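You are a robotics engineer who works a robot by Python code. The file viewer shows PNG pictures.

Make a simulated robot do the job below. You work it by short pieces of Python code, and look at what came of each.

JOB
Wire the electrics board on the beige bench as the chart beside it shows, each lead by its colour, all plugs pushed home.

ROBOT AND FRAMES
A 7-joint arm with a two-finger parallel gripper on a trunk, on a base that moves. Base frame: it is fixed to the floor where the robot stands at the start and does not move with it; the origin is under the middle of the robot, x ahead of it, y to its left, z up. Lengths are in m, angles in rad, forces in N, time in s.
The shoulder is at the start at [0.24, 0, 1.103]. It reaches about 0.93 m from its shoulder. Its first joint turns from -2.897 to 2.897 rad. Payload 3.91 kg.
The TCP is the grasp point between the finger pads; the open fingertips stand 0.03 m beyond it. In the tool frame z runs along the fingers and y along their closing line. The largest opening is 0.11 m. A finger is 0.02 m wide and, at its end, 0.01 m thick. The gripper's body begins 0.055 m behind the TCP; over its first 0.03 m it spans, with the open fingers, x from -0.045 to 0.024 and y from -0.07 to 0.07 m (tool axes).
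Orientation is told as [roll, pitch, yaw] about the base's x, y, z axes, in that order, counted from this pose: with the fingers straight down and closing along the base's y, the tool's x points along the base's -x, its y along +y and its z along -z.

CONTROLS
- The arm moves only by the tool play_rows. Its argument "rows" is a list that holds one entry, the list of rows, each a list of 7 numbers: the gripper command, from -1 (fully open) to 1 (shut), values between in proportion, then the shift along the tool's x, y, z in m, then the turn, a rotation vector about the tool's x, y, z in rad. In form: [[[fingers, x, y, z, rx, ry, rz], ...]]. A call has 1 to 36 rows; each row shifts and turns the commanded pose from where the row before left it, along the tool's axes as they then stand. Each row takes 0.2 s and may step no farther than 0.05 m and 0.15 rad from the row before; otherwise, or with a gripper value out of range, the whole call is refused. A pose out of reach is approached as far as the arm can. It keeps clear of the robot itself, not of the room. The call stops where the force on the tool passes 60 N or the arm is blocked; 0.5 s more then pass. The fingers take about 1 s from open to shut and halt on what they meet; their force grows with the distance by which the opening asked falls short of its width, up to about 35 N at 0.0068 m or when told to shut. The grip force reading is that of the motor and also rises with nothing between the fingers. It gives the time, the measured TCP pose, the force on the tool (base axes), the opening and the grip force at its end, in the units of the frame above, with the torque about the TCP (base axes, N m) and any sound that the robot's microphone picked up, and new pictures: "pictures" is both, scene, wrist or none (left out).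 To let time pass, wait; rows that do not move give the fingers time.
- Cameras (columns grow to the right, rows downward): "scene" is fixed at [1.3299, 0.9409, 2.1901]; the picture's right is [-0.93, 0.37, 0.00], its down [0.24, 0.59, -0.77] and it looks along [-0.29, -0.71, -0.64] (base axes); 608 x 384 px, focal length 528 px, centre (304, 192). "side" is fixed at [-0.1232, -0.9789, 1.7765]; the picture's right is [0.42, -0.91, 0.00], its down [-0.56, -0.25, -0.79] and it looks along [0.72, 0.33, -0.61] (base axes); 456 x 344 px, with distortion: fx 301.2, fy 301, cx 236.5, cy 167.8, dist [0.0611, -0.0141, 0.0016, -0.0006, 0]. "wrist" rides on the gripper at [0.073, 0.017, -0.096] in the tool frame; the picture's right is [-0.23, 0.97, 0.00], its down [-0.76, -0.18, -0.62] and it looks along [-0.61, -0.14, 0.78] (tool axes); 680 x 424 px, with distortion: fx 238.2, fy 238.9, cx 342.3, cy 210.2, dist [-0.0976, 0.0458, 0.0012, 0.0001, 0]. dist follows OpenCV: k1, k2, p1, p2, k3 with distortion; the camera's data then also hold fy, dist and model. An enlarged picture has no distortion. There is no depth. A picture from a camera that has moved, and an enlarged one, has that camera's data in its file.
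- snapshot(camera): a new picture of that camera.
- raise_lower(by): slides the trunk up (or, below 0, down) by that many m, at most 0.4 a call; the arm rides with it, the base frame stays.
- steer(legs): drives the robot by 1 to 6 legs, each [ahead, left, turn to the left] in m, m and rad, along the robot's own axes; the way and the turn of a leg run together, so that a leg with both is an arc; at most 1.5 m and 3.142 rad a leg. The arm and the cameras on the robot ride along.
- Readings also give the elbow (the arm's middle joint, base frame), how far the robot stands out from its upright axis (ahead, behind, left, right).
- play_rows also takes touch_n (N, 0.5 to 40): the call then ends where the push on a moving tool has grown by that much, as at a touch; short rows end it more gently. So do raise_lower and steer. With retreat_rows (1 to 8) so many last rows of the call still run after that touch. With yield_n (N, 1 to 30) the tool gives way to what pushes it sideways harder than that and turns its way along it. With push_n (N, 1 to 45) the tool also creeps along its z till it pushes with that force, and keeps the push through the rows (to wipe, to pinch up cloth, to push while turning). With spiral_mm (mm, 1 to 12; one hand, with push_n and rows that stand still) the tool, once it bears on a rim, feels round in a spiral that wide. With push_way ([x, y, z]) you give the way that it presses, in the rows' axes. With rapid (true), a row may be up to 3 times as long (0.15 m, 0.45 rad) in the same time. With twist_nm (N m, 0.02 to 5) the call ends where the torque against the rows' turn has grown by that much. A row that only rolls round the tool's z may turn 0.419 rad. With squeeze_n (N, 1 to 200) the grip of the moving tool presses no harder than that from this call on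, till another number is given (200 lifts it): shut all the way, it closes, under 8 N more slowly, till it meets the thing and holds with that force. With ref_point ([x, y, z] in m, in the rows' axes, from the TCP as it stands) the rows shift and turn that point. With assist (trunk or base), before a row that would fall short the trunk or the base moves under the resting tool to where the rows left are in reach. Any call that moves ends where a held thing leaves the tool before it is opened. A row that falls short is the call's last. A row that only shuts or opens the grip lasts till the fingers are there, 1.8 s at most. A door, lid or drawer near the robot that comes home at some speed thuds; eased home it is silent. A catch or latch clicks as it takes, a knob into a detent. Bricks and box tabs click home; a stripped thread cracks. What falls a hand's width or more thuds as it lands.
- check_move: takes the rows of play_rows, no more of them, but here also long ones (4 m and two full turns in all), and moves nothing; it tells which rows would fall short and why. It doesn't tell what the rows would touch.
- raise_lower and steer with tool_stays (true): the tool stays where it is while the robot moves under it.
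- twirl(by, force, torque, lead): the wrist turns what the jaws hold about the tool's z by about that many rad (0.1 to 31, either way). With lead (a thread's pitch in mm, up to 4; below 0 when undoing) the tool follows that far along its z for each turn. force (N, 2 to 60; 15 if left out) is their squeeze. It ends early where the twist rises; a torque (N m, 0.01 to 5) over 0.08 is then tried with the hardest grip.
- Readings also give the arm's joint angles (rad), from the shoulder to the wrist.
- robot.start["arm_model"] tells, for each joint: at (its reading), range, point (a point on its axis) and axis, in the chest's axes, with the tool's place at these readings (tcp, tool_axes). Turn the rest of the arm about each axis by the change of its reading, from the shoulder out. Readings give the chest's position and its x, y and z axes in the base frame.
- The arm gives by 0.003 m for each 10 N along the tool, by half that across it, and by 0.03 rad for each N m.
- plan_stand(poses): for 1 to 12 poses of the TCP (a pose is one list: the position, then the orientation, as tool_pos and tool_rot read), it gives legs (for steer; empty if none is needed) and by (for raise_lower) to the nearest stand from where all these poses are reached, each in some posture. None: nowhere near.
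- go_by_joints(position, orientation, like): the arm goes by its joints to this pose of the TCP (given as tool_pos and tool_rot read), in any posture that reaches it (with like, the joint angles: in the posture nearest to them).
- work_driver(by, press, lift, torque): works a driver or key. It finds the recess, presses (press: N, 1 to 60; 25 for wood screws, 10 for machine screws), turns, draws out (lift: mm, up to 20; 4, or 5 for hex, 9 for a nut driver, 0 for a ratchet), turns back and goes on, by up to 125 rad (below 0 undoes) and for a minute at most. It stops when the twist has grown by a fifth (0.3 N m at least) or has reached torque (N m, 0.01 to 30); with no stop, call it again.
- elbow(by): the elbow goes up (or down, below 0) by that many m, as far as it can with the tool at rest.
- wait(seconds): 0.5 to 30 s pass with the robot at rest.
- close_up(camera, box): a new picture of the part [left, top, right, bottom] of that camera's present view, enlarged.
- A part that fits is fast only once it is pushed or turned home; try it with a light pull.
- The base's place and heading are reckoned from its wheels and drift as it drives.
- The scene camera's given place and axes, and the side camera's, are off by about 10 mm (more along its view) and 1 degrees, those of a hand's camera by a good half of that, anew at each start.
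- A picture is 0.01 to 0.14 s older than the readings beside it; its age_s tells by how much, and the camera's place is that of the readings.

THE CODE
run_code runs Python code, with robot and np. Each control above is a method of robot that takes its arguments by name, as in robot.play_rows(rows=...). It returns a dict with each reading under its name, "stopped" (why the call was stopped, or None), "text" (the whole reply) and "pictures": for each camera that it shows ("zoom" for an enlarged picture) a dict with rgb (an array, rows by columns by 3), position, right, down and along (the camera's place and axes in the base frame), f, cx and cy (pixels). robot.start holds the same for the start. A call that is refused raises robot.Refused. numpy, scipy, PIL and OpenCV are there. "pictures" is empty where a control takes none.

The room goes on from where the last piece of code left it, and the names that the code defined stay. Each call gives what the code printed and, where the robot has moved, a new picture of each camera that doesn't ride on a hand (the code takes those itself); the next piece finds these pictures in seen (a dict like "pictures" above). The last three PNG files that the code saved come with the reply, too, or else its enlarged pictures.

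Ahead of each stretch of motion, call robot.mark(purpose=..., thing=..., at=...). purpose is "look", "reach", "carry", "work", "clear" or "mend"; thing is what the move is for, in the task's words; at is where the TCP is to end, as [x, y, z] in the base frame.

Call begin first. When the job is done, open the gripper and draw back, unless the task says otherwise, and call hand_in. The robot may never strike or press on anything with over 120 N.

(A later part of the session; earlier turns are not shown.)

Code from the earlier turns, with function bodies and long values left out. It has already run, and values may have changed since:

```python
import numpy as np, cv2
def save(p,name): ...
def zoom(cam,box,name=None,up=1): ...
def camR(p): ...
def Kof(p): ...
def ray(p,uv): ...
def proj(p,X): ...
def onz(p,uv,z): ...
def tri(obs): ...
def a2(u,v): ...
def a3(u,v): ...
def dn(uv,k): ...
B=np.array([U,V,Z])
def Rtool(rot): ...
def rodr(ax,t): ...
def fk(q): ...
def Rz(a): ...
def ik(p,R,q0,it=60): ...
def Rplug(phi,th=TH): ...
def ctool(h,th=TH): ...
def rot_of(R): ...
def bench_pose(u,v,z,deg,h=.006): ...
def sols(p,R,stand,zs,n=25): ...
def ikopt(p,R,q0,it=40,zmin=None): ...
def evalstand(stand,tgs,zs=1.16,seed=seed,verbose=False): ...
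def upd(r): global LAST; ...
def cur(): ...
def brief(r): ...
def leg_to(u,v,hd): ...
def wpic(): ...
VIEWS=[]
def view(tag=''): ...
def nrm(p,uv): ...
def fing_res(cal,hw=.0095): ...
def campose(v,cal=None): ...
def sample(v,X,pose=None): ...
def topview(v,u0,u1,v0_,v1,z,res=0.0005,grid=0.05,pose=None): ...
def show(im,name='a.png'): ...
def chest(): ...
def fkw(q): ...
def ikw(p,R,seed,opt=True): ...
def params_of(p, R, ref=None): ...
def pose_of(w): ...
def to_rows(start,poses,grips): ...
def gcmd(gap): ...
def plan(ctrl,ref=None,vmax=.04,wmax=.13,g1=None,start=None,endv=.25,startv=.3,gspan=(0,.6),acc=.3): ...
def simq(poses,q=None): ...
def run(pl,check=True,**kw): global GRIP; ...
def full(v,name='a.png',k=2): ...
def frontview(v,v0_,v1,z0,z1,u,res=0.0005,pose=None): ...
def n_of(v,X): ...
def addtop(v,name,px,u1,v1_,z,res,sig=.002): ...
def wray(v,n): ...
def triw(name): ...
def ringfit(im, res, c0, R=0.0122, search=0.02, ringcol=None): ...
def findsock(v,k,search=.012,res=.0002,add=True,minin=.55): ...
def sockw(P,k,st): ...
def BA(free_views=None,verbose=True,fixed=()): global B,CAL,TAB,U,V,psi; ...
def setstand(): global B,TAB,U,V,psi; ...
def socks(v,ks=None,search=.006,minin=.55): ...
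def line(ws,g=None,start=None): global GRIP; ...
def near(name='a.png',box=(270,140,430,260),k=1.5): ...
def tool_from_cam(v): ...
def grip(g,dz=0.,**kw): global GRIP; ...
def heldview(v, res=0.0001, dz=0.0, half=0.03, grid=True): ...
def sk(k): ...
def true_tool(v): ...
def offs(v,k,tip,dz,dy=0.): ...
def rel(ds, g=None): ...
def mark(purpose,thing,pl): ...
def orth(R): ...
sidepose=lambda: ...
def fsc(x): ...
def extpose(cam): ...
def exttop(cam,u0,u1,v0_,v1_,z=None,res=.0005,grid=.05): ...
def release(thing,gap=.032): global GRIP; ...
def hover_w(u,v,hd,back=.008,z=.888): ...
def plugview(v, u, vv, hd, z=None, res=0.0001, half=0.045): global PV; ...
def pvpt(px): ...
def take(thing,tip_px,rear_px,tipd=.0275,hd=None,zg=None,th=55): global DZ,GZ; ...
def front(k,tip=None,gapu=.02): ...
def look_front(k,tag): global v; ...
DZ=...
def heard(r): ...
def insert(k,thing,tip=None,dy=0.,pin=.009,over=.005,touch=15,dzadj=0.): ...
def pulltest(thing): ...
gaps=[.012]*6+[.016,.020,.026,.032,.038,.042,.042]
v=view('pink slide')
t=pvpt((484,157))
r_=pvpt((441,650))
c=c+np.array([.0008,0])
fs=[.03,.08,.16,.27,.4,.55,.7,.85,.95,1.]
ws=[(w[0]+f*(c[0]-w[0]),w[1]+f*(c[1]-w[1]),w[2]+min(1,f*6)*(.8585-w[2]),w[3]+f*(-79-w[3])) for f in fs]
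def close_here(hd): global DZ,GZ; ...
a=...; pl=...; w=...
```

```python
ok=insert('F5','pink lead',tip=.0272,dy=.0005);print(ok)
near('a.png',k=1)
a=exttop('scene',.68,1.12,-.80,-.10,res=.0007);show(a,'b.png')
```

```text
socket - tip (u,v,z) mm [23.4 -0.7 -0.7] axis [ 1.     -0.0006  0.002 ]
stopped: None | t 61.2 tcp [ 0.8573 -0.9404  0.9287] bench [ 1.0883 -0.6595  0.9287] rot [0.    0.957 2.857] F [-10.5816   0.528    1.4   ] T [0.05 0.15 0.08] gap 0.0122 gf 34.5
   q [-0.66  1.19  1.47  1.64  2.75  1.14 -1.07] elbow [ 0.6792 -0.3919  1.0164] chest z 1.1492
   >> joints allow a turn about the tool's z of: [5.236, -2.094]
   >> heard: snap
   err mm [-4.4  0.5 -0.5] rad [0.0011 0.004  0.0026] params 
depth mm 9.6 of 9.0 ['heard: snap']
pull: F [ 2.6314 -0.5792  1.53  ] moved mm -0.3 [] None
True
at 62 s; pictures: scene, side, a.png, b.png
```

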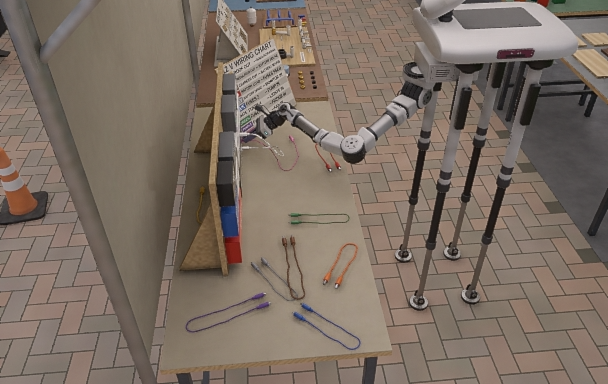

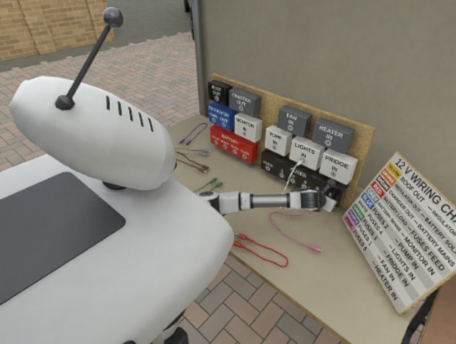

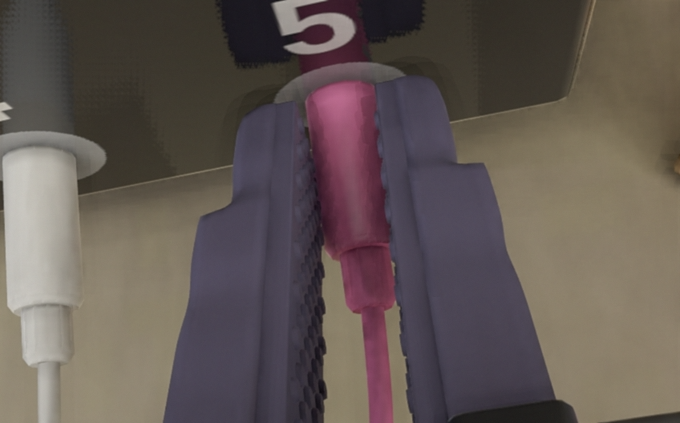

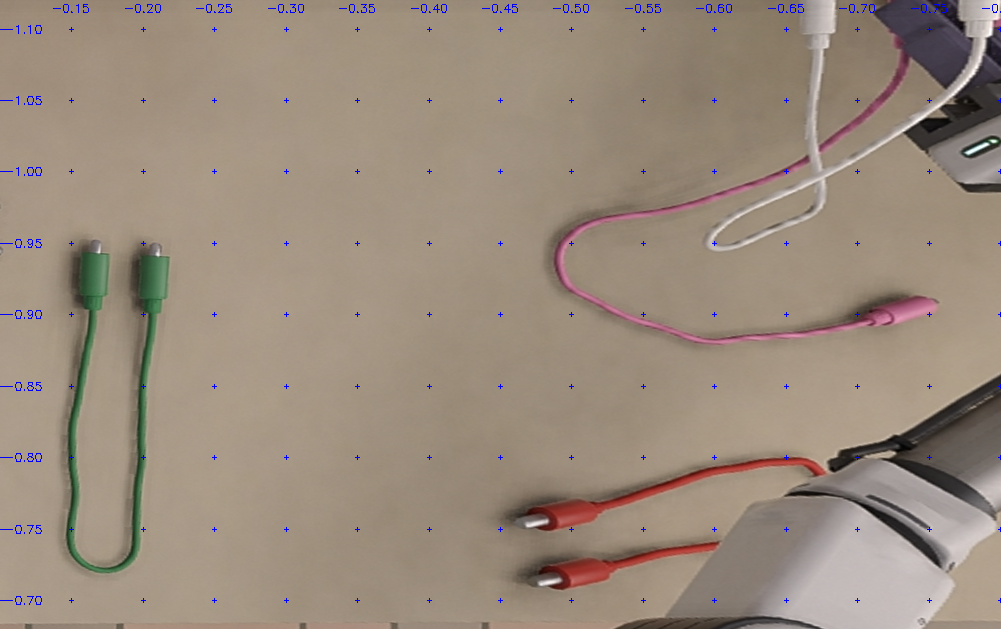

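```python
def goto_plug(thing,u,vv,hd,via,gap=.032,tag='',z=.888,ref=0,zplane=None,**kw):
    global v
    w=params_of(*cur(),ref=ref);hv=hover_w(u,vv,hd,z=z);h=np.radians(hd)
    pl=plan(list(via)+[(hv[0]-.01*np.cos(h),hv[1]-.01*np.sin(h),z+.035,hd),hv],ref=ref,g1=gcmd(gap),**kw)
    q=simq(pl['poses']);print(len(q),'rows; sim end',np.round(q[-1],2))
    mark('reach',thing,pl)
    if run(pl) is None: return
    v=view(tag);socks(v)
    f=cv2.resize(v['full']['rgb'],(1020,636),interpolation=cv2.INTER_CUBIC)[:,210:810];f=np.vstack([f,np.zeros((900-636,600,3),np.uint8)])
    show(np.hstack([plugview(v,u,vv,hd,z=zplane)[:900,:900],f]))
release('pink lead')
w=params_of(*cur(),ref=0)
goto_plug('green lead',.9235,-.2075,-2,[(w[0]-.06,w[1],w[2]+.035,0),(.92,-.65,.99,0),(.89,-.45,.99,0),(.91,-.25,.96,-2)],tag='green hover')
```

```text
released: gap 0.0321 F [ 0.6887 -0.2139 -0.2   ] []
18 rows; sim end [-1.74  1.24  1.62  1.75  1.87  0.63  0.04  0.  ]
stopped: None | t 67.2 tcp [ 0.8048 -0.4522  0.907 ] bench [ 0.8999 -0.206   0.907 ] rot [-0.002  0.961  2.817] F [-0.4292  0.3947  0.2   ] T [ 0.   -0.02 -0.02] gap 0.0321 gf 0.1
   q [-1.74  1.25  1.62  1.75  1.86  0.62  0.04] elbow [ 0.3713 -0.2312  1.0299] chest z 1.1483
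   >> joints allow a turn about the tool's z of: [4.363, -3.316]
   err mm [0.6 0.6 0.6] rad [ 0.0011 -0.0011 -0.0012] params [ 0.9162 -0.2066  0.8886 -2.0704 55.0613]
SOLAR d mm [-2.4  1. ] r 0.0126 q 1.0 | MAINS d mm [-2.2  1.1] r 0.0127 q 0.76 |
at 67 s; pictures: scene, side, a.png
```

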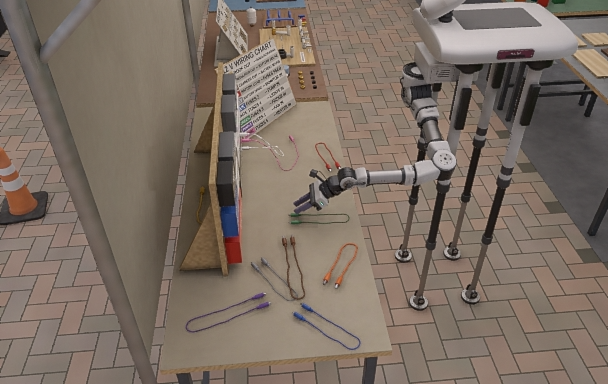

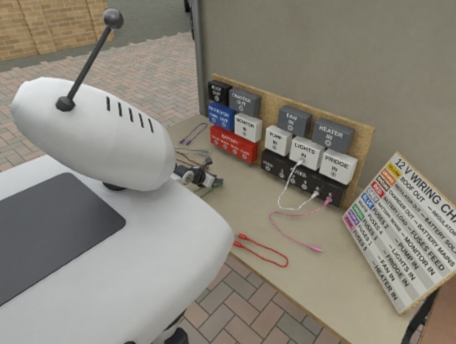

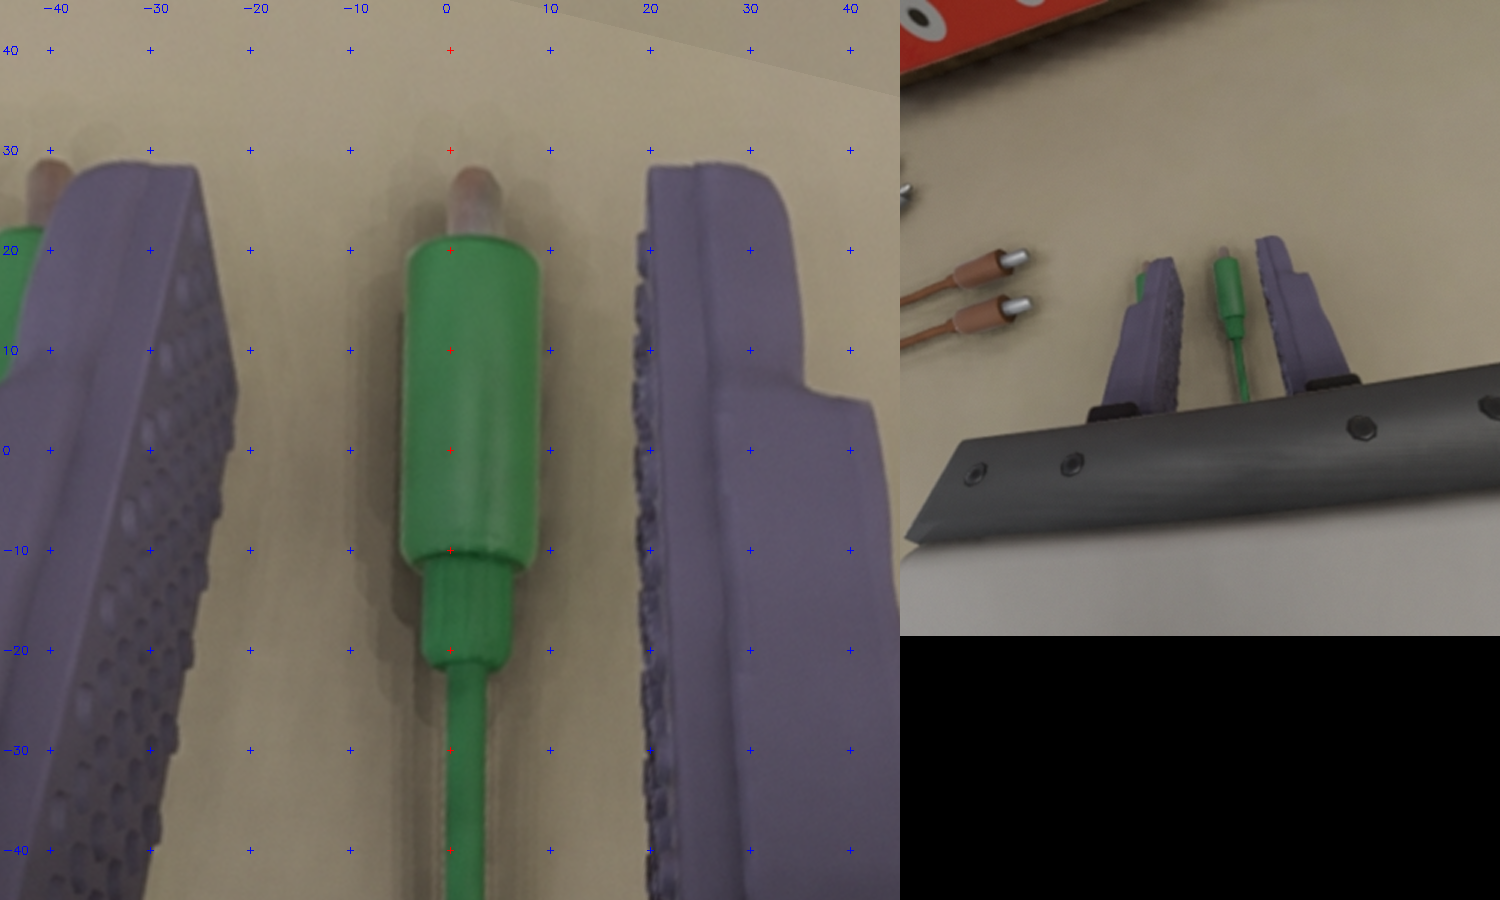

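```python
zs1=zoom('scene',[232,115,312,180],'a.png',1.5)
zs2=zoom('side',[255,150,345,245],'b.png',2)
```

```text
at 67 s; pictures: a.png, b.png
```

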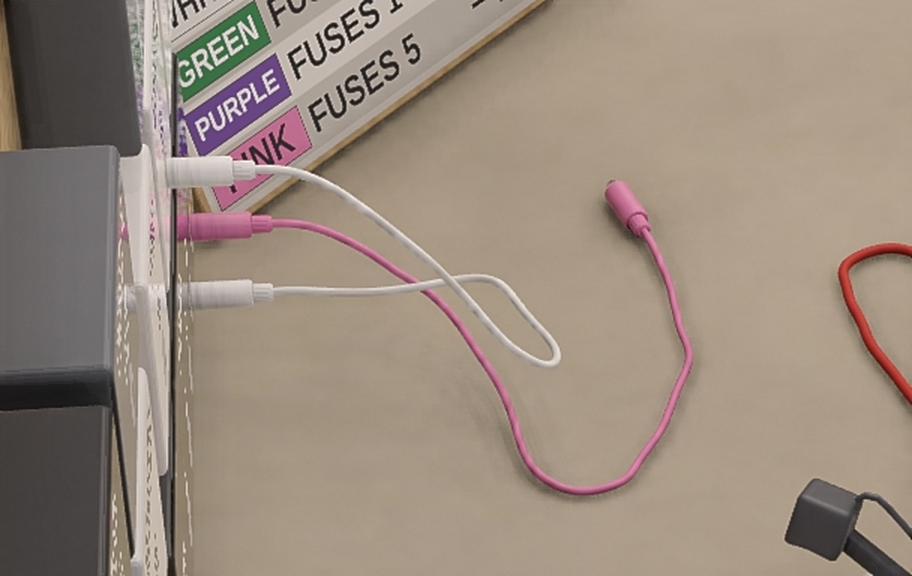

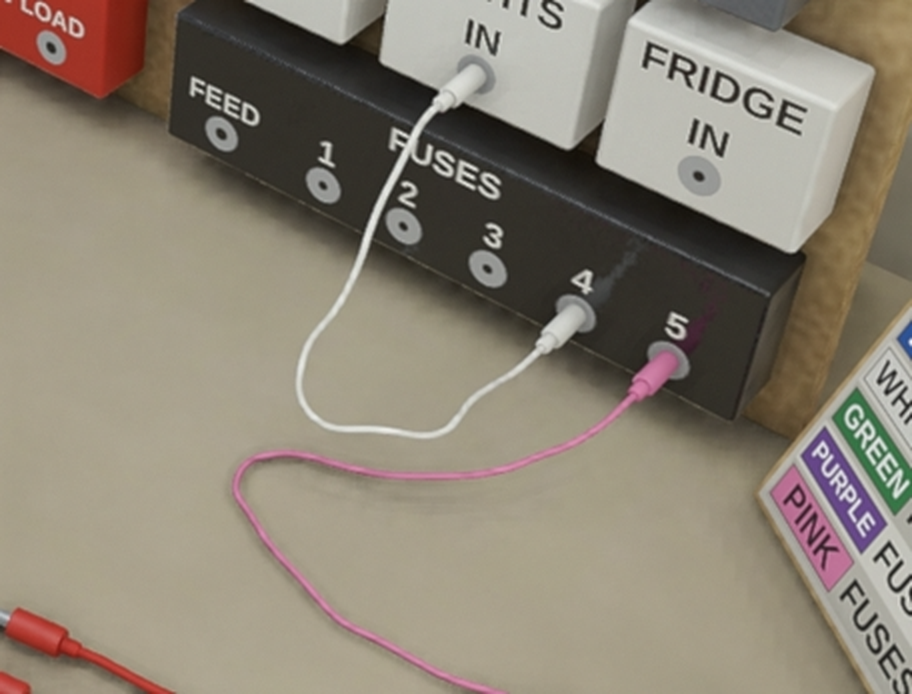

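```python
def curve3d(za,pa,ka,zb,pb,kb,n=60):
    # monotone (DTW) matching of two hand-picked polylines: scene picture, side picture
    def rays(z,pp,k,cam):
        t,R=extpose(cam);pp=np.array(pp,float);L=np.r_[0,np.cumsum(np.linalg.norm(np.diff(pp,axis=0),axis=1))];s=np.linspace(0,L[-1],n*2)
        q=np.c_[np.interp(s,L,pp[:,0]),np.interp(s,L,pp[:,1])];d=np.c_[nrm(z,dn(q,k)),np.ones(len(q))]@R.T;return t,d/np.linalg.norm(d,axis=1,keepdims=True)
    ta,da=rays(za,pa,ka,'scene');tb,db=rays(zb,pb,kb,'side');N=len(da)
    cr=np.cross(da[:,None],db[None]);C=abs(cr@(ta-tb))/np.linalg.norm(cr,axis=2);D=np.full((N+1,N+1),9.);D[0,0]=0
    for i in range(N):
        for j in range(N): D[i+1,j+1]=C[i,j]+min(D[i,j],D[i,j+1]+.001,D[i+1,j]+.001)
    i=j=N;path=[]
    while i>0 and j>0:
        path.append((i-1,j-1));m=np.argmin([D[i-1,j-1],D[i-1,j]+.001,D[i,j-1]+.001]);i,j=[(i-1,j-1),(i-1,j),(i,j-1)][m]
    out=[]
    for i,j in path[::-1]:
        A=np.zeros((3,3));b=np.zeros(3)
        for t,d in((ta,da[i]),(tb,db[j])): M=np.eye(3)-np.outer(d,d);A+=M;b+=M@t
        out.append(np.r_[B@np.linalg.solve(A,b),C[i,j]])
    return np.array(out)
cw=curve3d(zs1,[(256,169),(310,178),(380,222),(450,280),(500,337),(545,363),(557,350),(530,318),(500,284),(470,278),(420,288),(340,292),(273,292)],1.5,zs2,[(437,106),(412,140),(377,215),(347,295),(310,345),(299,390),(325,425),(380,431),(435,434),(460,415),(490,385),(539,349)],2)
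print(np.round(cw[::9],3))
```

```text
[[ 1.082 -0.509  1.037  0.   ]
 [ 1.06  -0.51   1.03   0.   ]
 [ 1.04  -0.512  1.013  0.   ]
 [ 1.022 -0.513  0.994  0.001]
 [ 1.006 -0.516  0.974  0.   ]
 [ 0.99  -0.517  0.953  0.002]
 [ 0.975 -0.512  0.933  0.001]
 [ 0.958 -0.517  0.916  0.001]
 [ 0.949 -0.538  0.905  0.001]
 [ 0.959 -0.561  0.907  0.   ]
 [ 0.97  -0.583  0.91   0.   ]
 [ 0.99  -0.594  0.91   0.   ]
 [ 1.016 -0.594  0.907  0.   ]
 [ 1.041 -0.594  0.907  0.001]
 [ 1.066 -0.597  0.906  0.   ]]
at 67 s; pictures: none, as the robot has not moved
```

```python
if take('green lead',(474,166),(466,664)):
    DZ=.856-GZ
    w=params_of(*cur(),ref=0);f=front('F3')
    pl=plan([(w[0],w[1]-.01,.93,-5),(.91,-.36,1.0,-25),(.91,-.57,1.0,-15),(.97,-.585,.965,0),(1.05,-.58,.945,0),(1.068,-.545,.935,0),f],vmax=.032)
    print(len(pl['rows']));print(np.round(pl['W'][-10:],3))
    mark('carry','green lead',pl);run(pl);look_front('F3','F3 front')
    zs1=zoom('scene',[232,115,342,235],'b.png',1.5)
```

```text
plug [ 0.9243 -0.2095] -2.9
stopped: None | t 69.2 tcp [ 0.8108 -0.4586  0.8764] bench [ 0.9074 -0.2105  0.8764] rot [-0.003  0.961  2.798] F [-0.1746 -0.4685 -0.1   ] T [-0.02  0.02  0.02] gap 0.0321 gf 0.0
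   q [-1.72  1.21  1.65  1.7   1.86  0.58  0.1 ] elbow [ 0.3801 -0.2338  1.0214] chest z 1.1483
   >> joints allow a turn about the tool's z of: [4.363, -3.491]
   err mm [-0.6 -1.8  0. ] rad [ 0.0017 -0.0012 -0.0033] params [ 0.9237 -0.2113  0.858  -3.112  55.0614]
stopped: None | t 70.0 tcp [ 0.8108 -0.4586  0.8763] bench [ 0.9074 -0.2105  0.8763] rot [-0.003  0.961  2.798] F [ 0.2767 -0.2312  0.4   ] T [-0.06 -0.01 -0.02] gap 0.012 gf 35.3
   q [-1.72  1.21  1.65  1.7   1.86  0.58  0.1 ] elbow [ 0.3801 -0.2338  1.0214] chest z 1.1483
   >> mean force: [0.11, 0.14, 0.13]
   >> joints allow a turn about the tool's z of: [4.363, -3.491]
grip z 0.8577 0.8580186722041776 0.8579186722041776 0.8572508027976983
21
[[  0.914  -0.504   0.997 -17.018  55.   ]
 [  0.919  -0.534   0.995 -14.512  55.   ]
 [  0.93   -0.562   0.988 -10.617  55.   ]
 [  0.953  -0.578   0.977  -5.481  55.   ]
 [  0.981  -0.582   0.965  -1.771  55.   ]
 [  1.011  -0.581   0.955  -0.275  55.   ]
 [  1.04   -0.573   0.946  -0.     55.   ]
 [  1.061  -0.555   0.936   0.     55.   ]
 [  1.071  -0.543   0.921   0.     55.   ]
 [  1.075  -0.54    0.91    0.     55.   ]]
stopped: None | t 74.6 tcp [ 0.8634 -0.8152  0.9282] bench [ 1.0588 -0.5376  0.9282] rot [0.001 0.96  2.859] F [ 0.2484 -0.1352 -0.2   ] T [0.   0.03 0.02] gap 0.012 gf 35.5
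   q [-0.98  1.21  1.55  1.78  2.66  1.02 -0.96] elbow [ 0.6109 -0.3112  1.022 ] chest z 1.1487
   >> joints allow a turn about the tool's z of: [5.411, -2.618]
   err mm [ 0.5  2.  -0.2] rad [-0.0006 -0.0001  0.0034] params [ 1.075  -0.5376  0.9098  0.1952 55.004 ]
cam params [ 1.0751 -0.5376  0.9093  0.2486 54.8746]
FEED d mm [-0.3 -0.4] r 0.0126 q 1.0 | F1 d mm [-0.3 -0.2] r 0.0127 q 1.0 | F2 d mm [-0.1 -0.2] r 0.0127 q 1.0 | F3 d mm [0. 0.] r 0.0126 q 1.0 | F4 d mm [0.2 0.1] r 0.0126 q 0.82 | F5 d mm [0.3 0.2] r 0.0126 q 0.81 | 
socket - tip (u,v,z) mm [19.4 -2.1  0.7] axis [ 1.      0.0041 -0.0028]
at 75 s; pictures: scene, side, a.png, b.png
```

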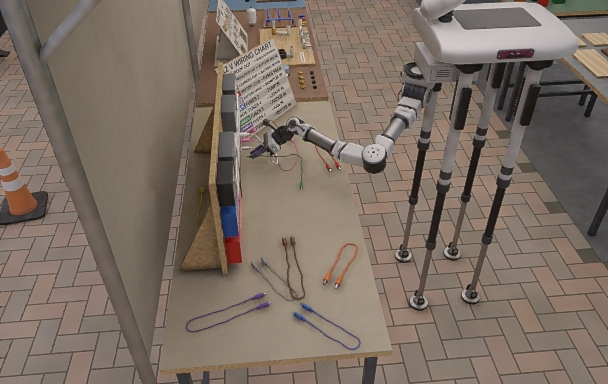

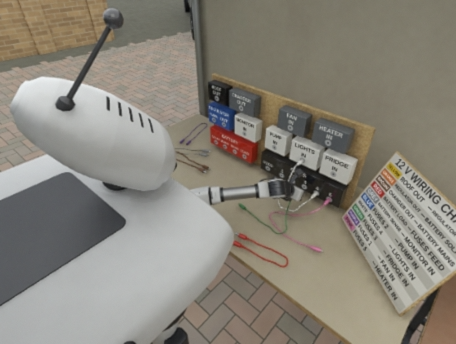

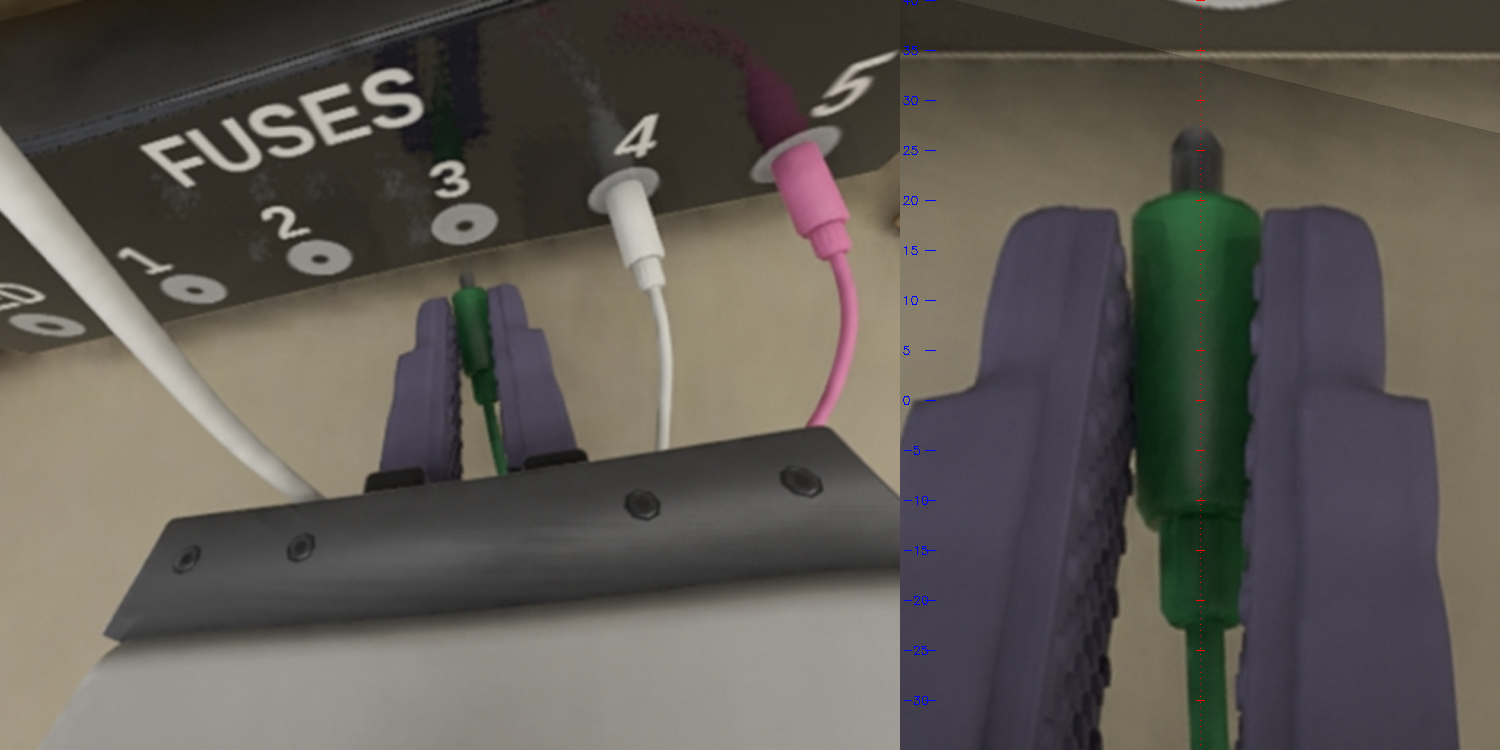

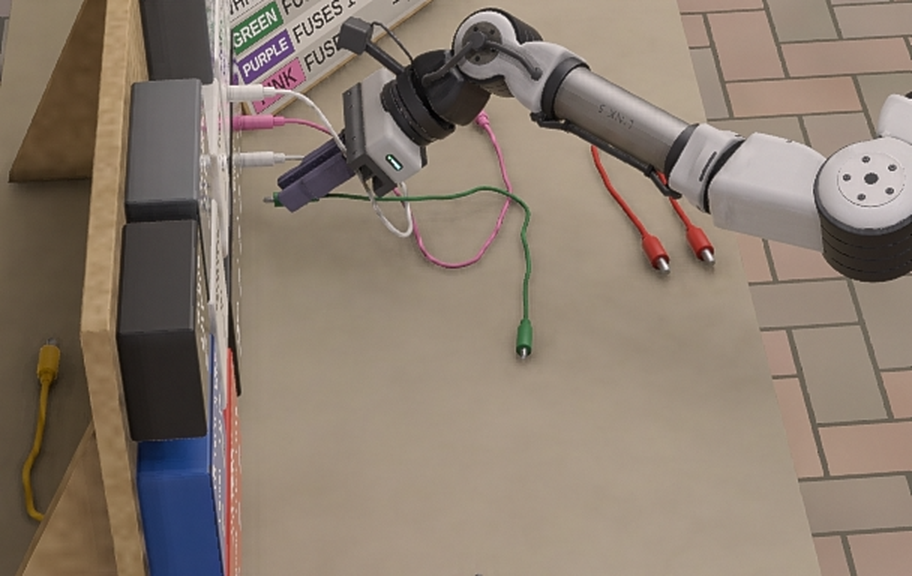

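```python
ok=insert('F3','green lead',tip=.0273,dy=-.0004);print(ok)
near('a.png',k=1)
a=exttop('scene',.68,1.12,-.80,-.20,res=.0007);show(a,'b.png')
```

```text
socket - tip (u,v,z) mm [19.6 -2.5  0.7] axis [ 1.      0.0041 -0.0028]
stopped: None | t 77.2 tcp [ 0.8908 -0.8266  0.93  ] bench [ 1.0884 -0.5405  0.93  ] rot [-0.002  0.948  2.858] F [-13.1667   0.8042  -1.9   ] T [ 0.09  0.29 -0.05] gap 0.012 gf 35.4
   q [-0.91  1.24  1.52  1.66  2.62  0.98 -0.94] elbow [ 0.6348 -0.3263  1.0333] chest z 1.1486
   >> joints allow a turn about the tool's z of: [5.236, -2.618]
   >> heard: snap
   err mm [-4.1 -0.6  1.1] rad [0.0017 0.012  0.0014] params 
depth mm 9.9 of 9.0 ['heard: snap']
pull: F [ 5.0439 -0.45   -2.29  ] moved mm -0.2 [] None
True
at 78 s; pictures: scene, side, a.png, b.png
```

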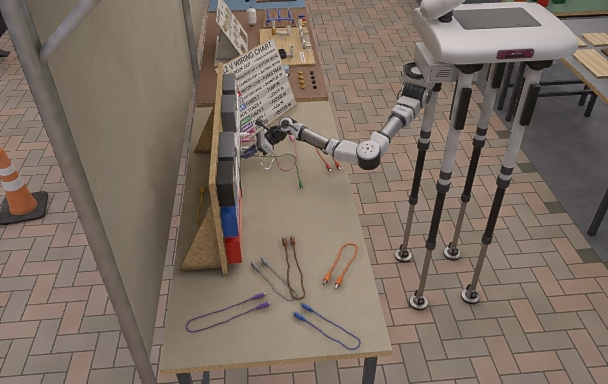

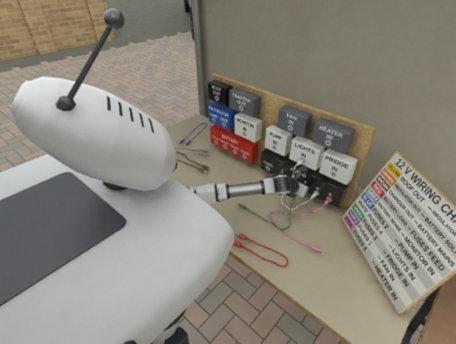

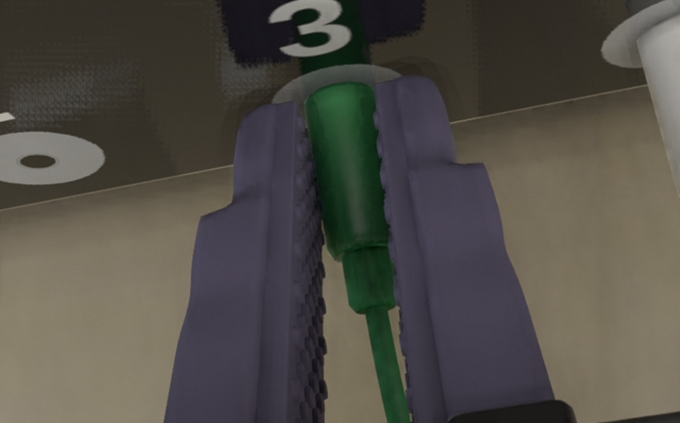

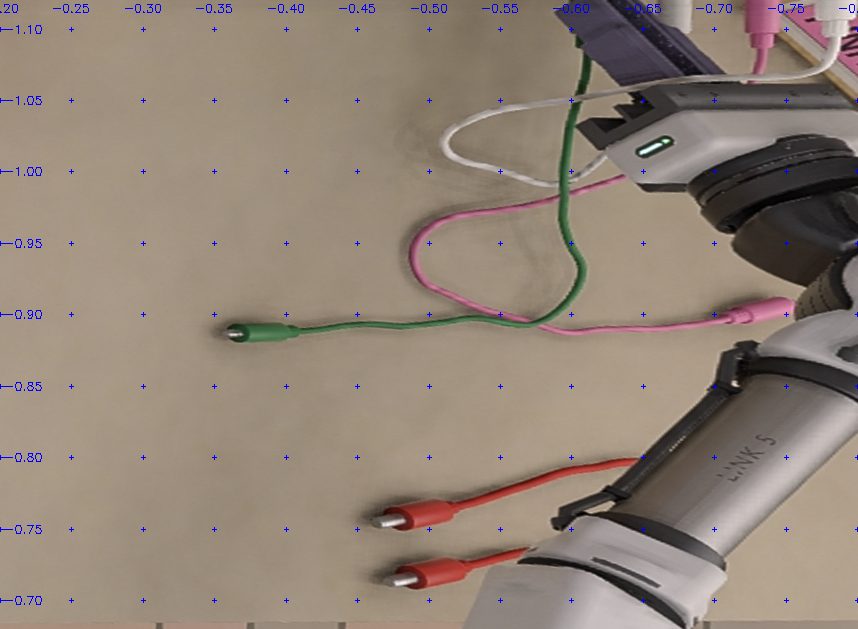

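```python
release('green lead',.028)
w=params_of(*cur(),ref=0)
goto_plug('green lead',.8875,-.385,86,[(w[0]-.06,w[1],w[2]+.035,0),(.94,-.54,.98,5),(.90,-.47,.97,55)],tag='green2 hover')
```

```text
released: gap 0.0279 F [-0.2987 -0.401   0.    ] []
17 rows; sim end [-0.87  1.6   1.92  1.83  2.23  1.99 -2.44  0.  ]
stopped: None | t 83.4 tcp [ 0.7337 -0.6449  0.9063] bench [ 0.8863 -0.4107  0.9063] rot [-0.002  0.961 -1.93 ] F [0.242  0.5928 0.1   ] T [-0.02  0.01  0.01] gap 0.0323 gf 0.2
   q [-0.83  1.68  1.99  1.83  2.14  1.92 -2.5 ] elbow [ 0.6637 -0.3281  1.172 ] chest z 1.1472
   >> joints allow a turn about the tool's z of: [5.585, -0.524]
   err mm [ 0.5 -1.5 -0.1] rad [ 0.0011  0.0011 -0.0006] params [ 0.8874 -0.3944  0.8879 85.964  55.0613]
at 83 s; pictures: scene, side, a.png
```

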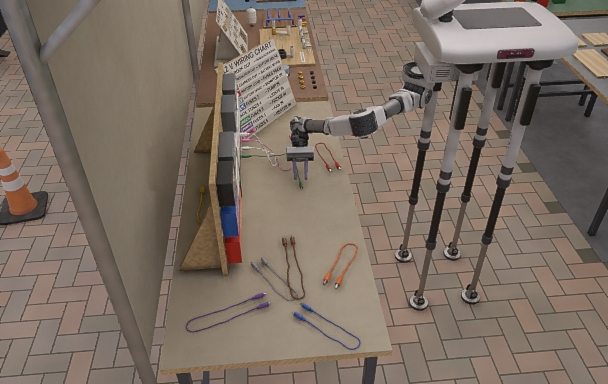

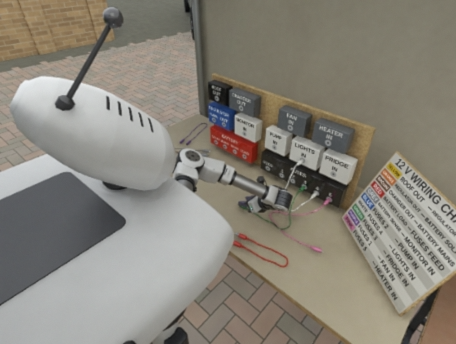

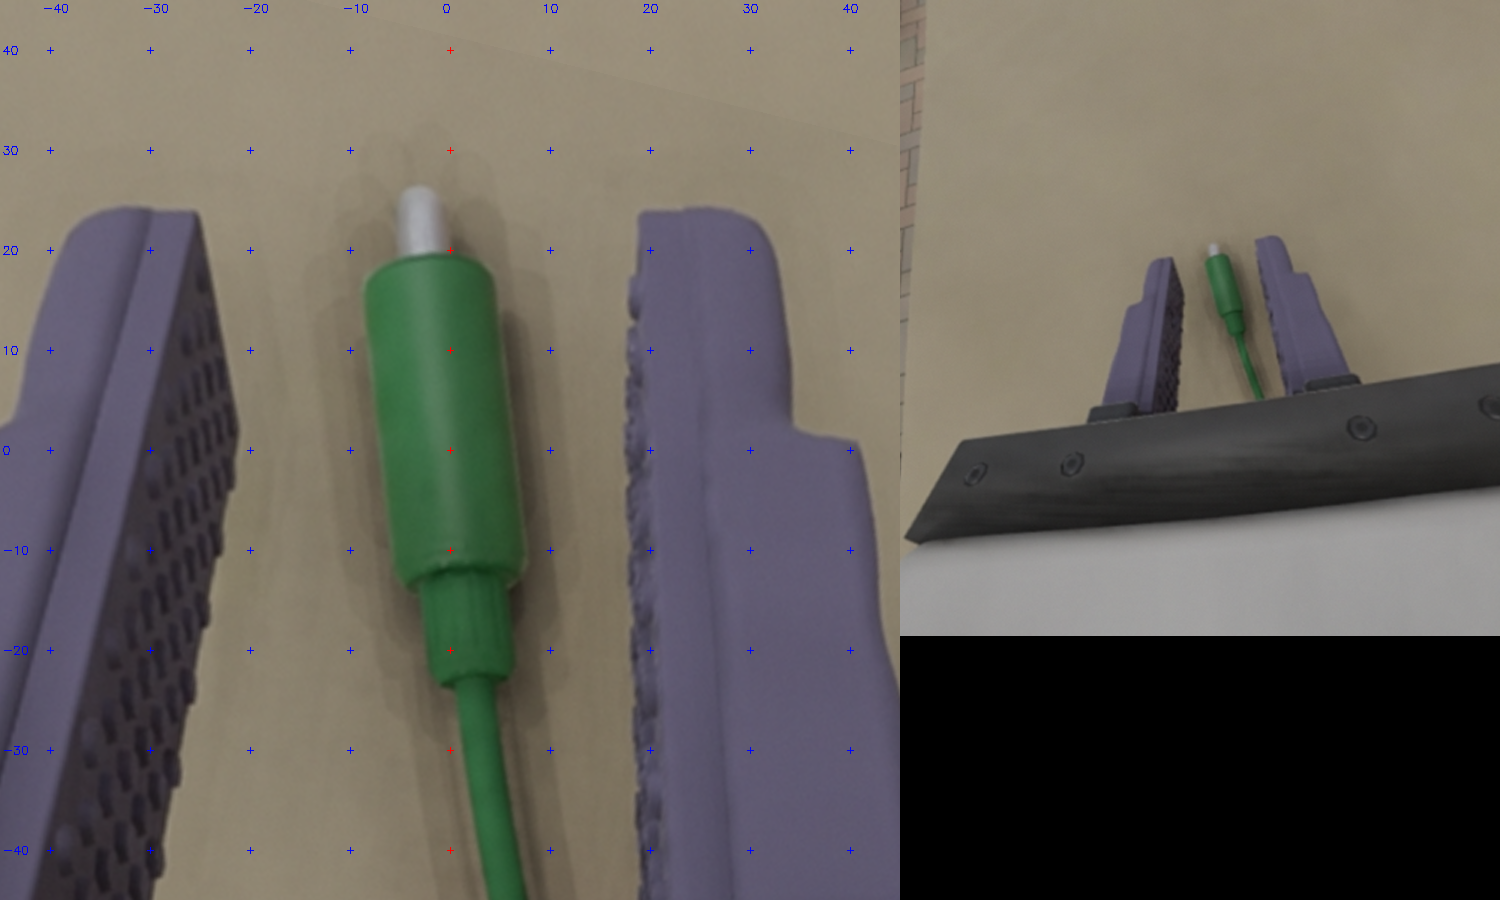

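```python
if take('green lead',(418,185),(474,680),hd=86):
    DZ=.856-GZ
    w=params_of(*cur(),ref=86);f=front('FRIDGE')
    pl=plan([(w[0]+.01,w[1]-.005,.94,80),(.94,-.45,1.05,50),(.97,-.62,1.06,5),(1.03,f[1],f[2],0),f],vmax=.035)
    mark('carry','green lead',pl);run(pl);look_front('FRIDGE','FRIDGE front')
```

```text
plug [ 0.8873 -0.3858] 92.5
stopped: None | t 85.5 tcp [ 0.7348 -0.632   0.8763] bench [ 0.8837 -0.398   0.8763] rot [-0.002  0.961 -1.93 ] F [-0.2987 -0.401  -0.5   ] T [0.04 0.03 0.  ] gap 0.0323 gf 0.0
   q [-0.81  1.7   2.08  1.81  2.12  1.83 -2.54] elbow [ 0.6632 -0.3341  1.1738] chest z 1.1459
   >> joints allow a turn about the tool's z of: [5.585, -0.524]
   err mm [-2.5  4.  -0.1] rad [ 0.0011  0.0011 -0.0006] params [ 0.8848 -0.3818  0.8579 85.964  55.0613]
stopped: None | t 86.0 tcp [ 0.7348 -0.632   0.8763] bench [ 0.8837 -0.398   0.8763] rot [-0.002  0.961 -1.93 ] F [-0.0393 -0.2201  0.8   ] T [-0.02  0.04  0.03] gap 0.0123 gf 35.3
   q [-0.81  1.7   2.08  1.81  2.12  1.83 -2.54] elbow [ 0.6632 -0.3341  1.1738] chest z 1.1459
   >> mean force: [-0.04, 0.08, -0.04]
   >> joints allow a turn about the tool's z of: [5.585, -0.524]
grip z 0.8579 0.8579186379883141 0.8579186379883141 0.8579808832933723
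stopped: None | t 90.0 tcp [ 0.8335 -0.9256  1.061 ] bench [ 1.0615 -0.6517  1.061 ] rot [-0.001  0.955  2.863] F [ 0.2987  0.401  -0.1   ] T [-0.01  0.02  0.04] gap 0.0123 gf 35.2
   q [-0.73  1.78  1.68  1.79  2.34  1.06 -1.38] elbow [ 0.6838 -0.3636  1.2239] chest z 1.1533
   >> joints allow a turn about the tool's z of: [4.712, -2.269]
   err mm [ 3.3 -2.6  2.1] rad [0.0006 0.0049 0.0093] params [ 1.0777 -0.6515  1.0425  0.5355 54.7175]
cam params [ 1.0773 -0.6517  1.0387  0.344  54.8155]
PUMP d mm [-2.  -1.4] r 0.0125 q 0.78 | LIGHTS d mm [-1.1 -1.6] r 0.0125 q 0.79 | FRIDGE d mm [-0.9 -1.6] r 0.0125 q 1.0 | FEED d mm [-3.1  0.1] r 0.0125 q 0.9 | F1 d mm [-2.3 -0.1] r 0.0126 q 0.92 | F2 d mm [-1.7 -0.4] r 0.0126 q 0.93 | F3 d mm [-1.3 -0.8] r 0.0126 q 0.79 | F4 d mm [ 2.4 -2.1] r 0.0124 q 0.21 | 
socket - tip (u,v,z) mm [17.2  1.5  0.5] axis [ 1.      0.0077 -0.0026]
at 90 s; pictures: scene, side, a.png
```

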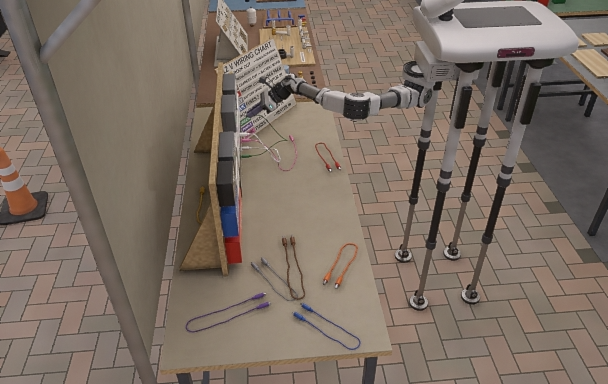

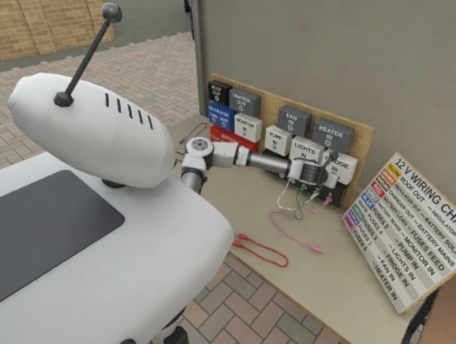

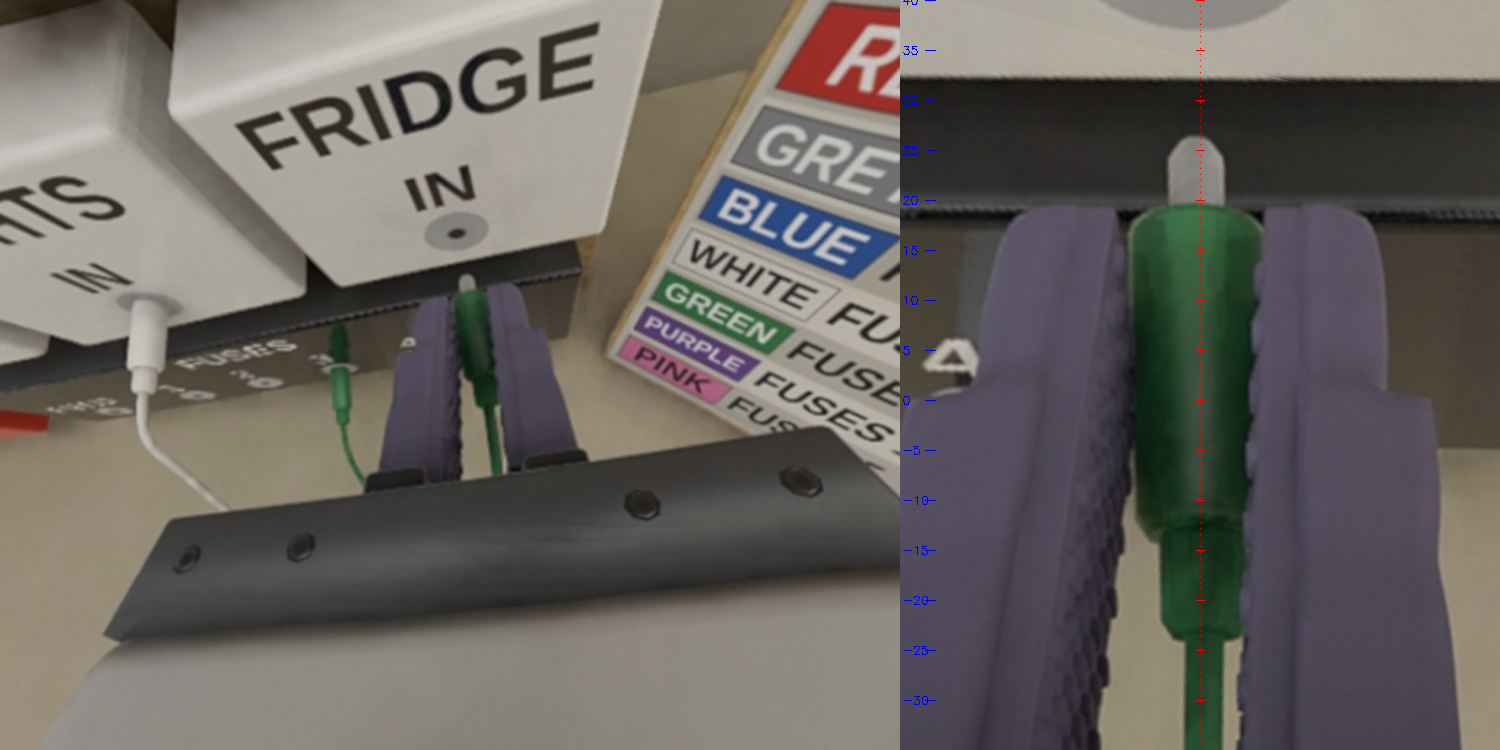

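```python
import inspect
ok=insert('FRIDGE','green lead',tip=.0263,dy=-.0005);print(ok)
near('a.png',k=1)
a=exttop('scene',.78,1.12,-.85,-.45,res=.0006);b=exttop('side',.78,1.12,-.85,-.45,res=.0006);show(np.hstack([a,b]),'b.png')
for vv in VIEWS:
    if 'adj' in vv: 
        p,R=true_tool(vv);print(vv['id'],np.round(B@vv['adj'][:3]*1000,1),np.round(B@vv['adj'][3:]*1000,1),'reading-true',np.round(B@(vv['p']-p)*1000,1))
```

```text
socket - tip (u,v,z) mm [18.4  1.   0.5] axis [ 1.      0.0077 -0.0026]
stopped: None | t 92.7 tcp [ 0.8598 -0.9319  1.0602] bench [ 1.0887 -0.6499  1.0602] rot [0.    0.953 2.856] F [-8.7775  1.4716 -2.5   ] T [0.08 0.2  0.02] gap 0.0123 gf 35.0
   q [-0.68  1.77  1.69  1.68  2.3   1.   -1.32] elbow [ 0.6909 -0.3744  1.2217] chest z 1.1536
   >> joints allow a turn about the tool's z of: [4.538, -2.443]
   >> heard: snap
   err mm [-5.4  0.4 -1.3] rad [-0.0006  0.002  -0.0078] params 
depth mm 8.6 of 9.0 ['heard: snap']
pull: F [2.6381 0.5297 0.11  ] moved mm -0.2 [] None
True
0 [ 0.2  0.2 -0.1] [ 0.4 -0.2 -0.3] reading-true [-0.9  0.7  0.3]
1 [-0.2 -0.4  0. ] [-0.1 -0.5 -1.3] reading-true [-0.3  0.5  0.6]
2 [-0.4 -0.2 -0.2] [-0.1  0.4 -0.1] reading-true [ 0.9  0.3 -0.4]
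3 [0.5 0.3 0.4] [ 0.5 -1.1  0.1] reading-true [0.6 1.  1.7]
5 [ 0.1  0.3 -0. ] [ 0.3 -0.1  0.9] reading-true [ 0.1 -0.1  0.9]
7 [ 0.2 -0.1  0.1] [-0.2 -0.4 -0.4] reading-true [ 0.4 -0.3 -0.1]
8 [ 0.2 -0.4 -0.5] [-1.2 -0.6  0.1] reading-true [0.9 0.8 1.6]
9 [-0.3 -0.1 -0.3] [ 0.4  1.7 -0.8] reading-true [-0.1  0.1  0.2]
11 [-0.1  0.1 -0.3] [-0.   0.9 -0.2] reading-true [ 0.2 -0.9  1.3]
12 [-0.2  0.2 -0.2] [0.  1.3 1.7] reading-true [ 0.2  1.3 -0.8]
13 [ 0.  -0.2  0.3] [ 0.7  0.7 -0.7] reading-true [-0.   0.2  0.2]
15 [-0.1  0.4  1. ] [ 1.4 -0.6  1.4] reading-true [ 0.5 -0.5  2.9]
at 94 s; pictures: scene, side, a.png, b.png
```

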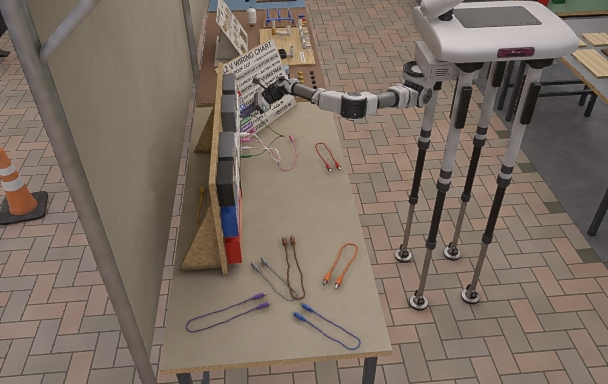

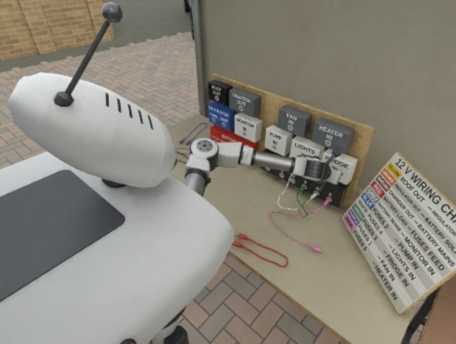

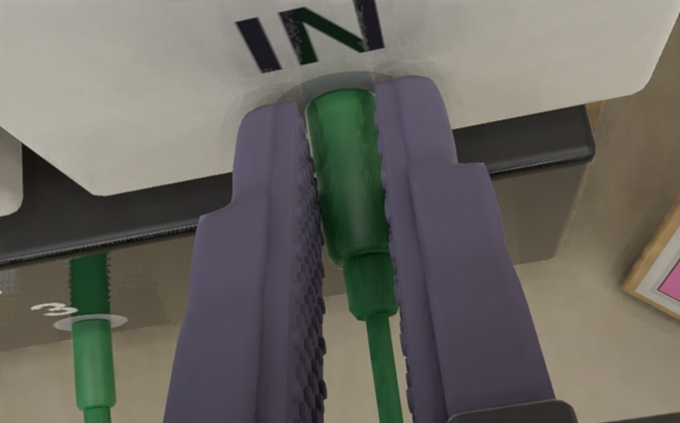

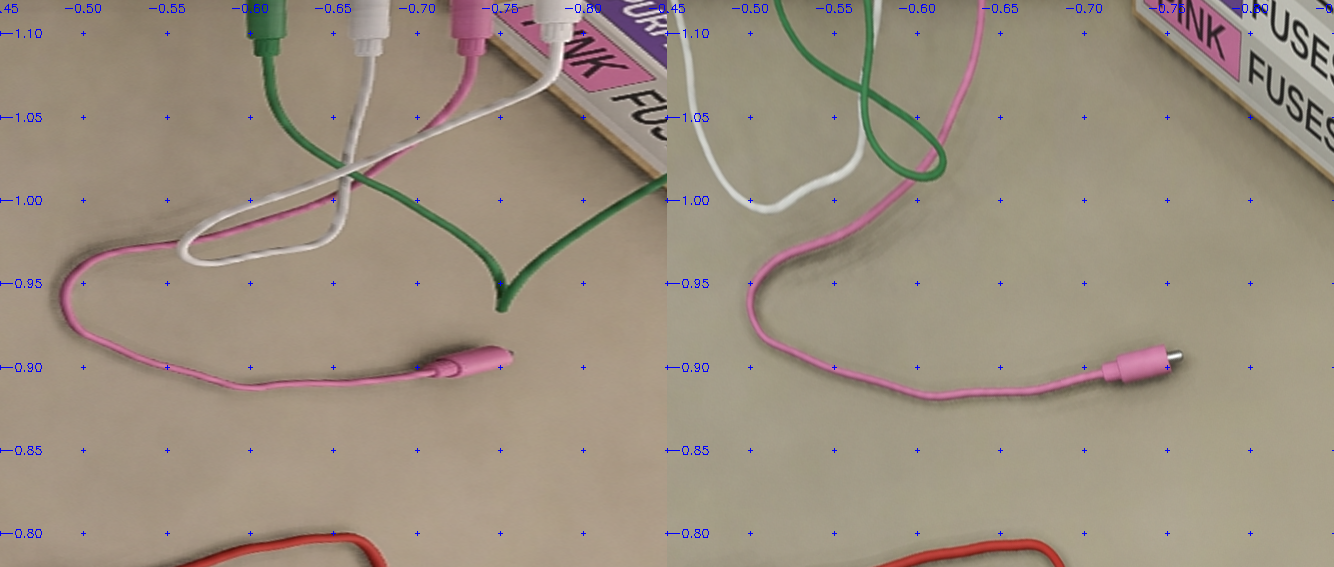

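```python
release('green lead',.03)
w=params_of(*cur(),ref=0)
goto_plug('pink lead',.9015,-.731,-77,[(w[0]-.06,w[1],w[2]+.035,0),(.94,-.68,1.075,-30),(.88,-.71,1.0,-75)],tag='pink2 hover')
```

```text
released: gap 0.0301 F [ 0.5645 -0.1459 -0.7   ] []
15 rows; sim end [-1.02  1.37  1.77  1.88  1.18  0.64  0.81  0.  ]
stopped: None | t 98.3 tcp [ 0.6572 -0.9328  0.9057] bench [ 0.8947 -0.7082  0.9057] rot [0.006 0.962 1.513] F [-0.7496 -0.6388  0.1   ] T [ 0.   -0.01  0.03] gap 0.031 gf 0.0
   q [-1.03  1.34  1.74  1.88  1.22  0.68  0.8 ] elbow [ 0.6019 -0.2896  1.0643] chest z 1.1529
   >> joints allow a turn about the tool's z of: [2.269, -5.411]
   err mm [-1.3 -0.8 -0.7] rad [-0.0028  0.0029 -0.0021] params [  0.8983  -0.7241   0.8873 -77.1217  55.1192]
F5 d mm [-0.3  0.2] r 0.0127 q 0.4 |
at 98 s; pictures: scene, side, a.png
```

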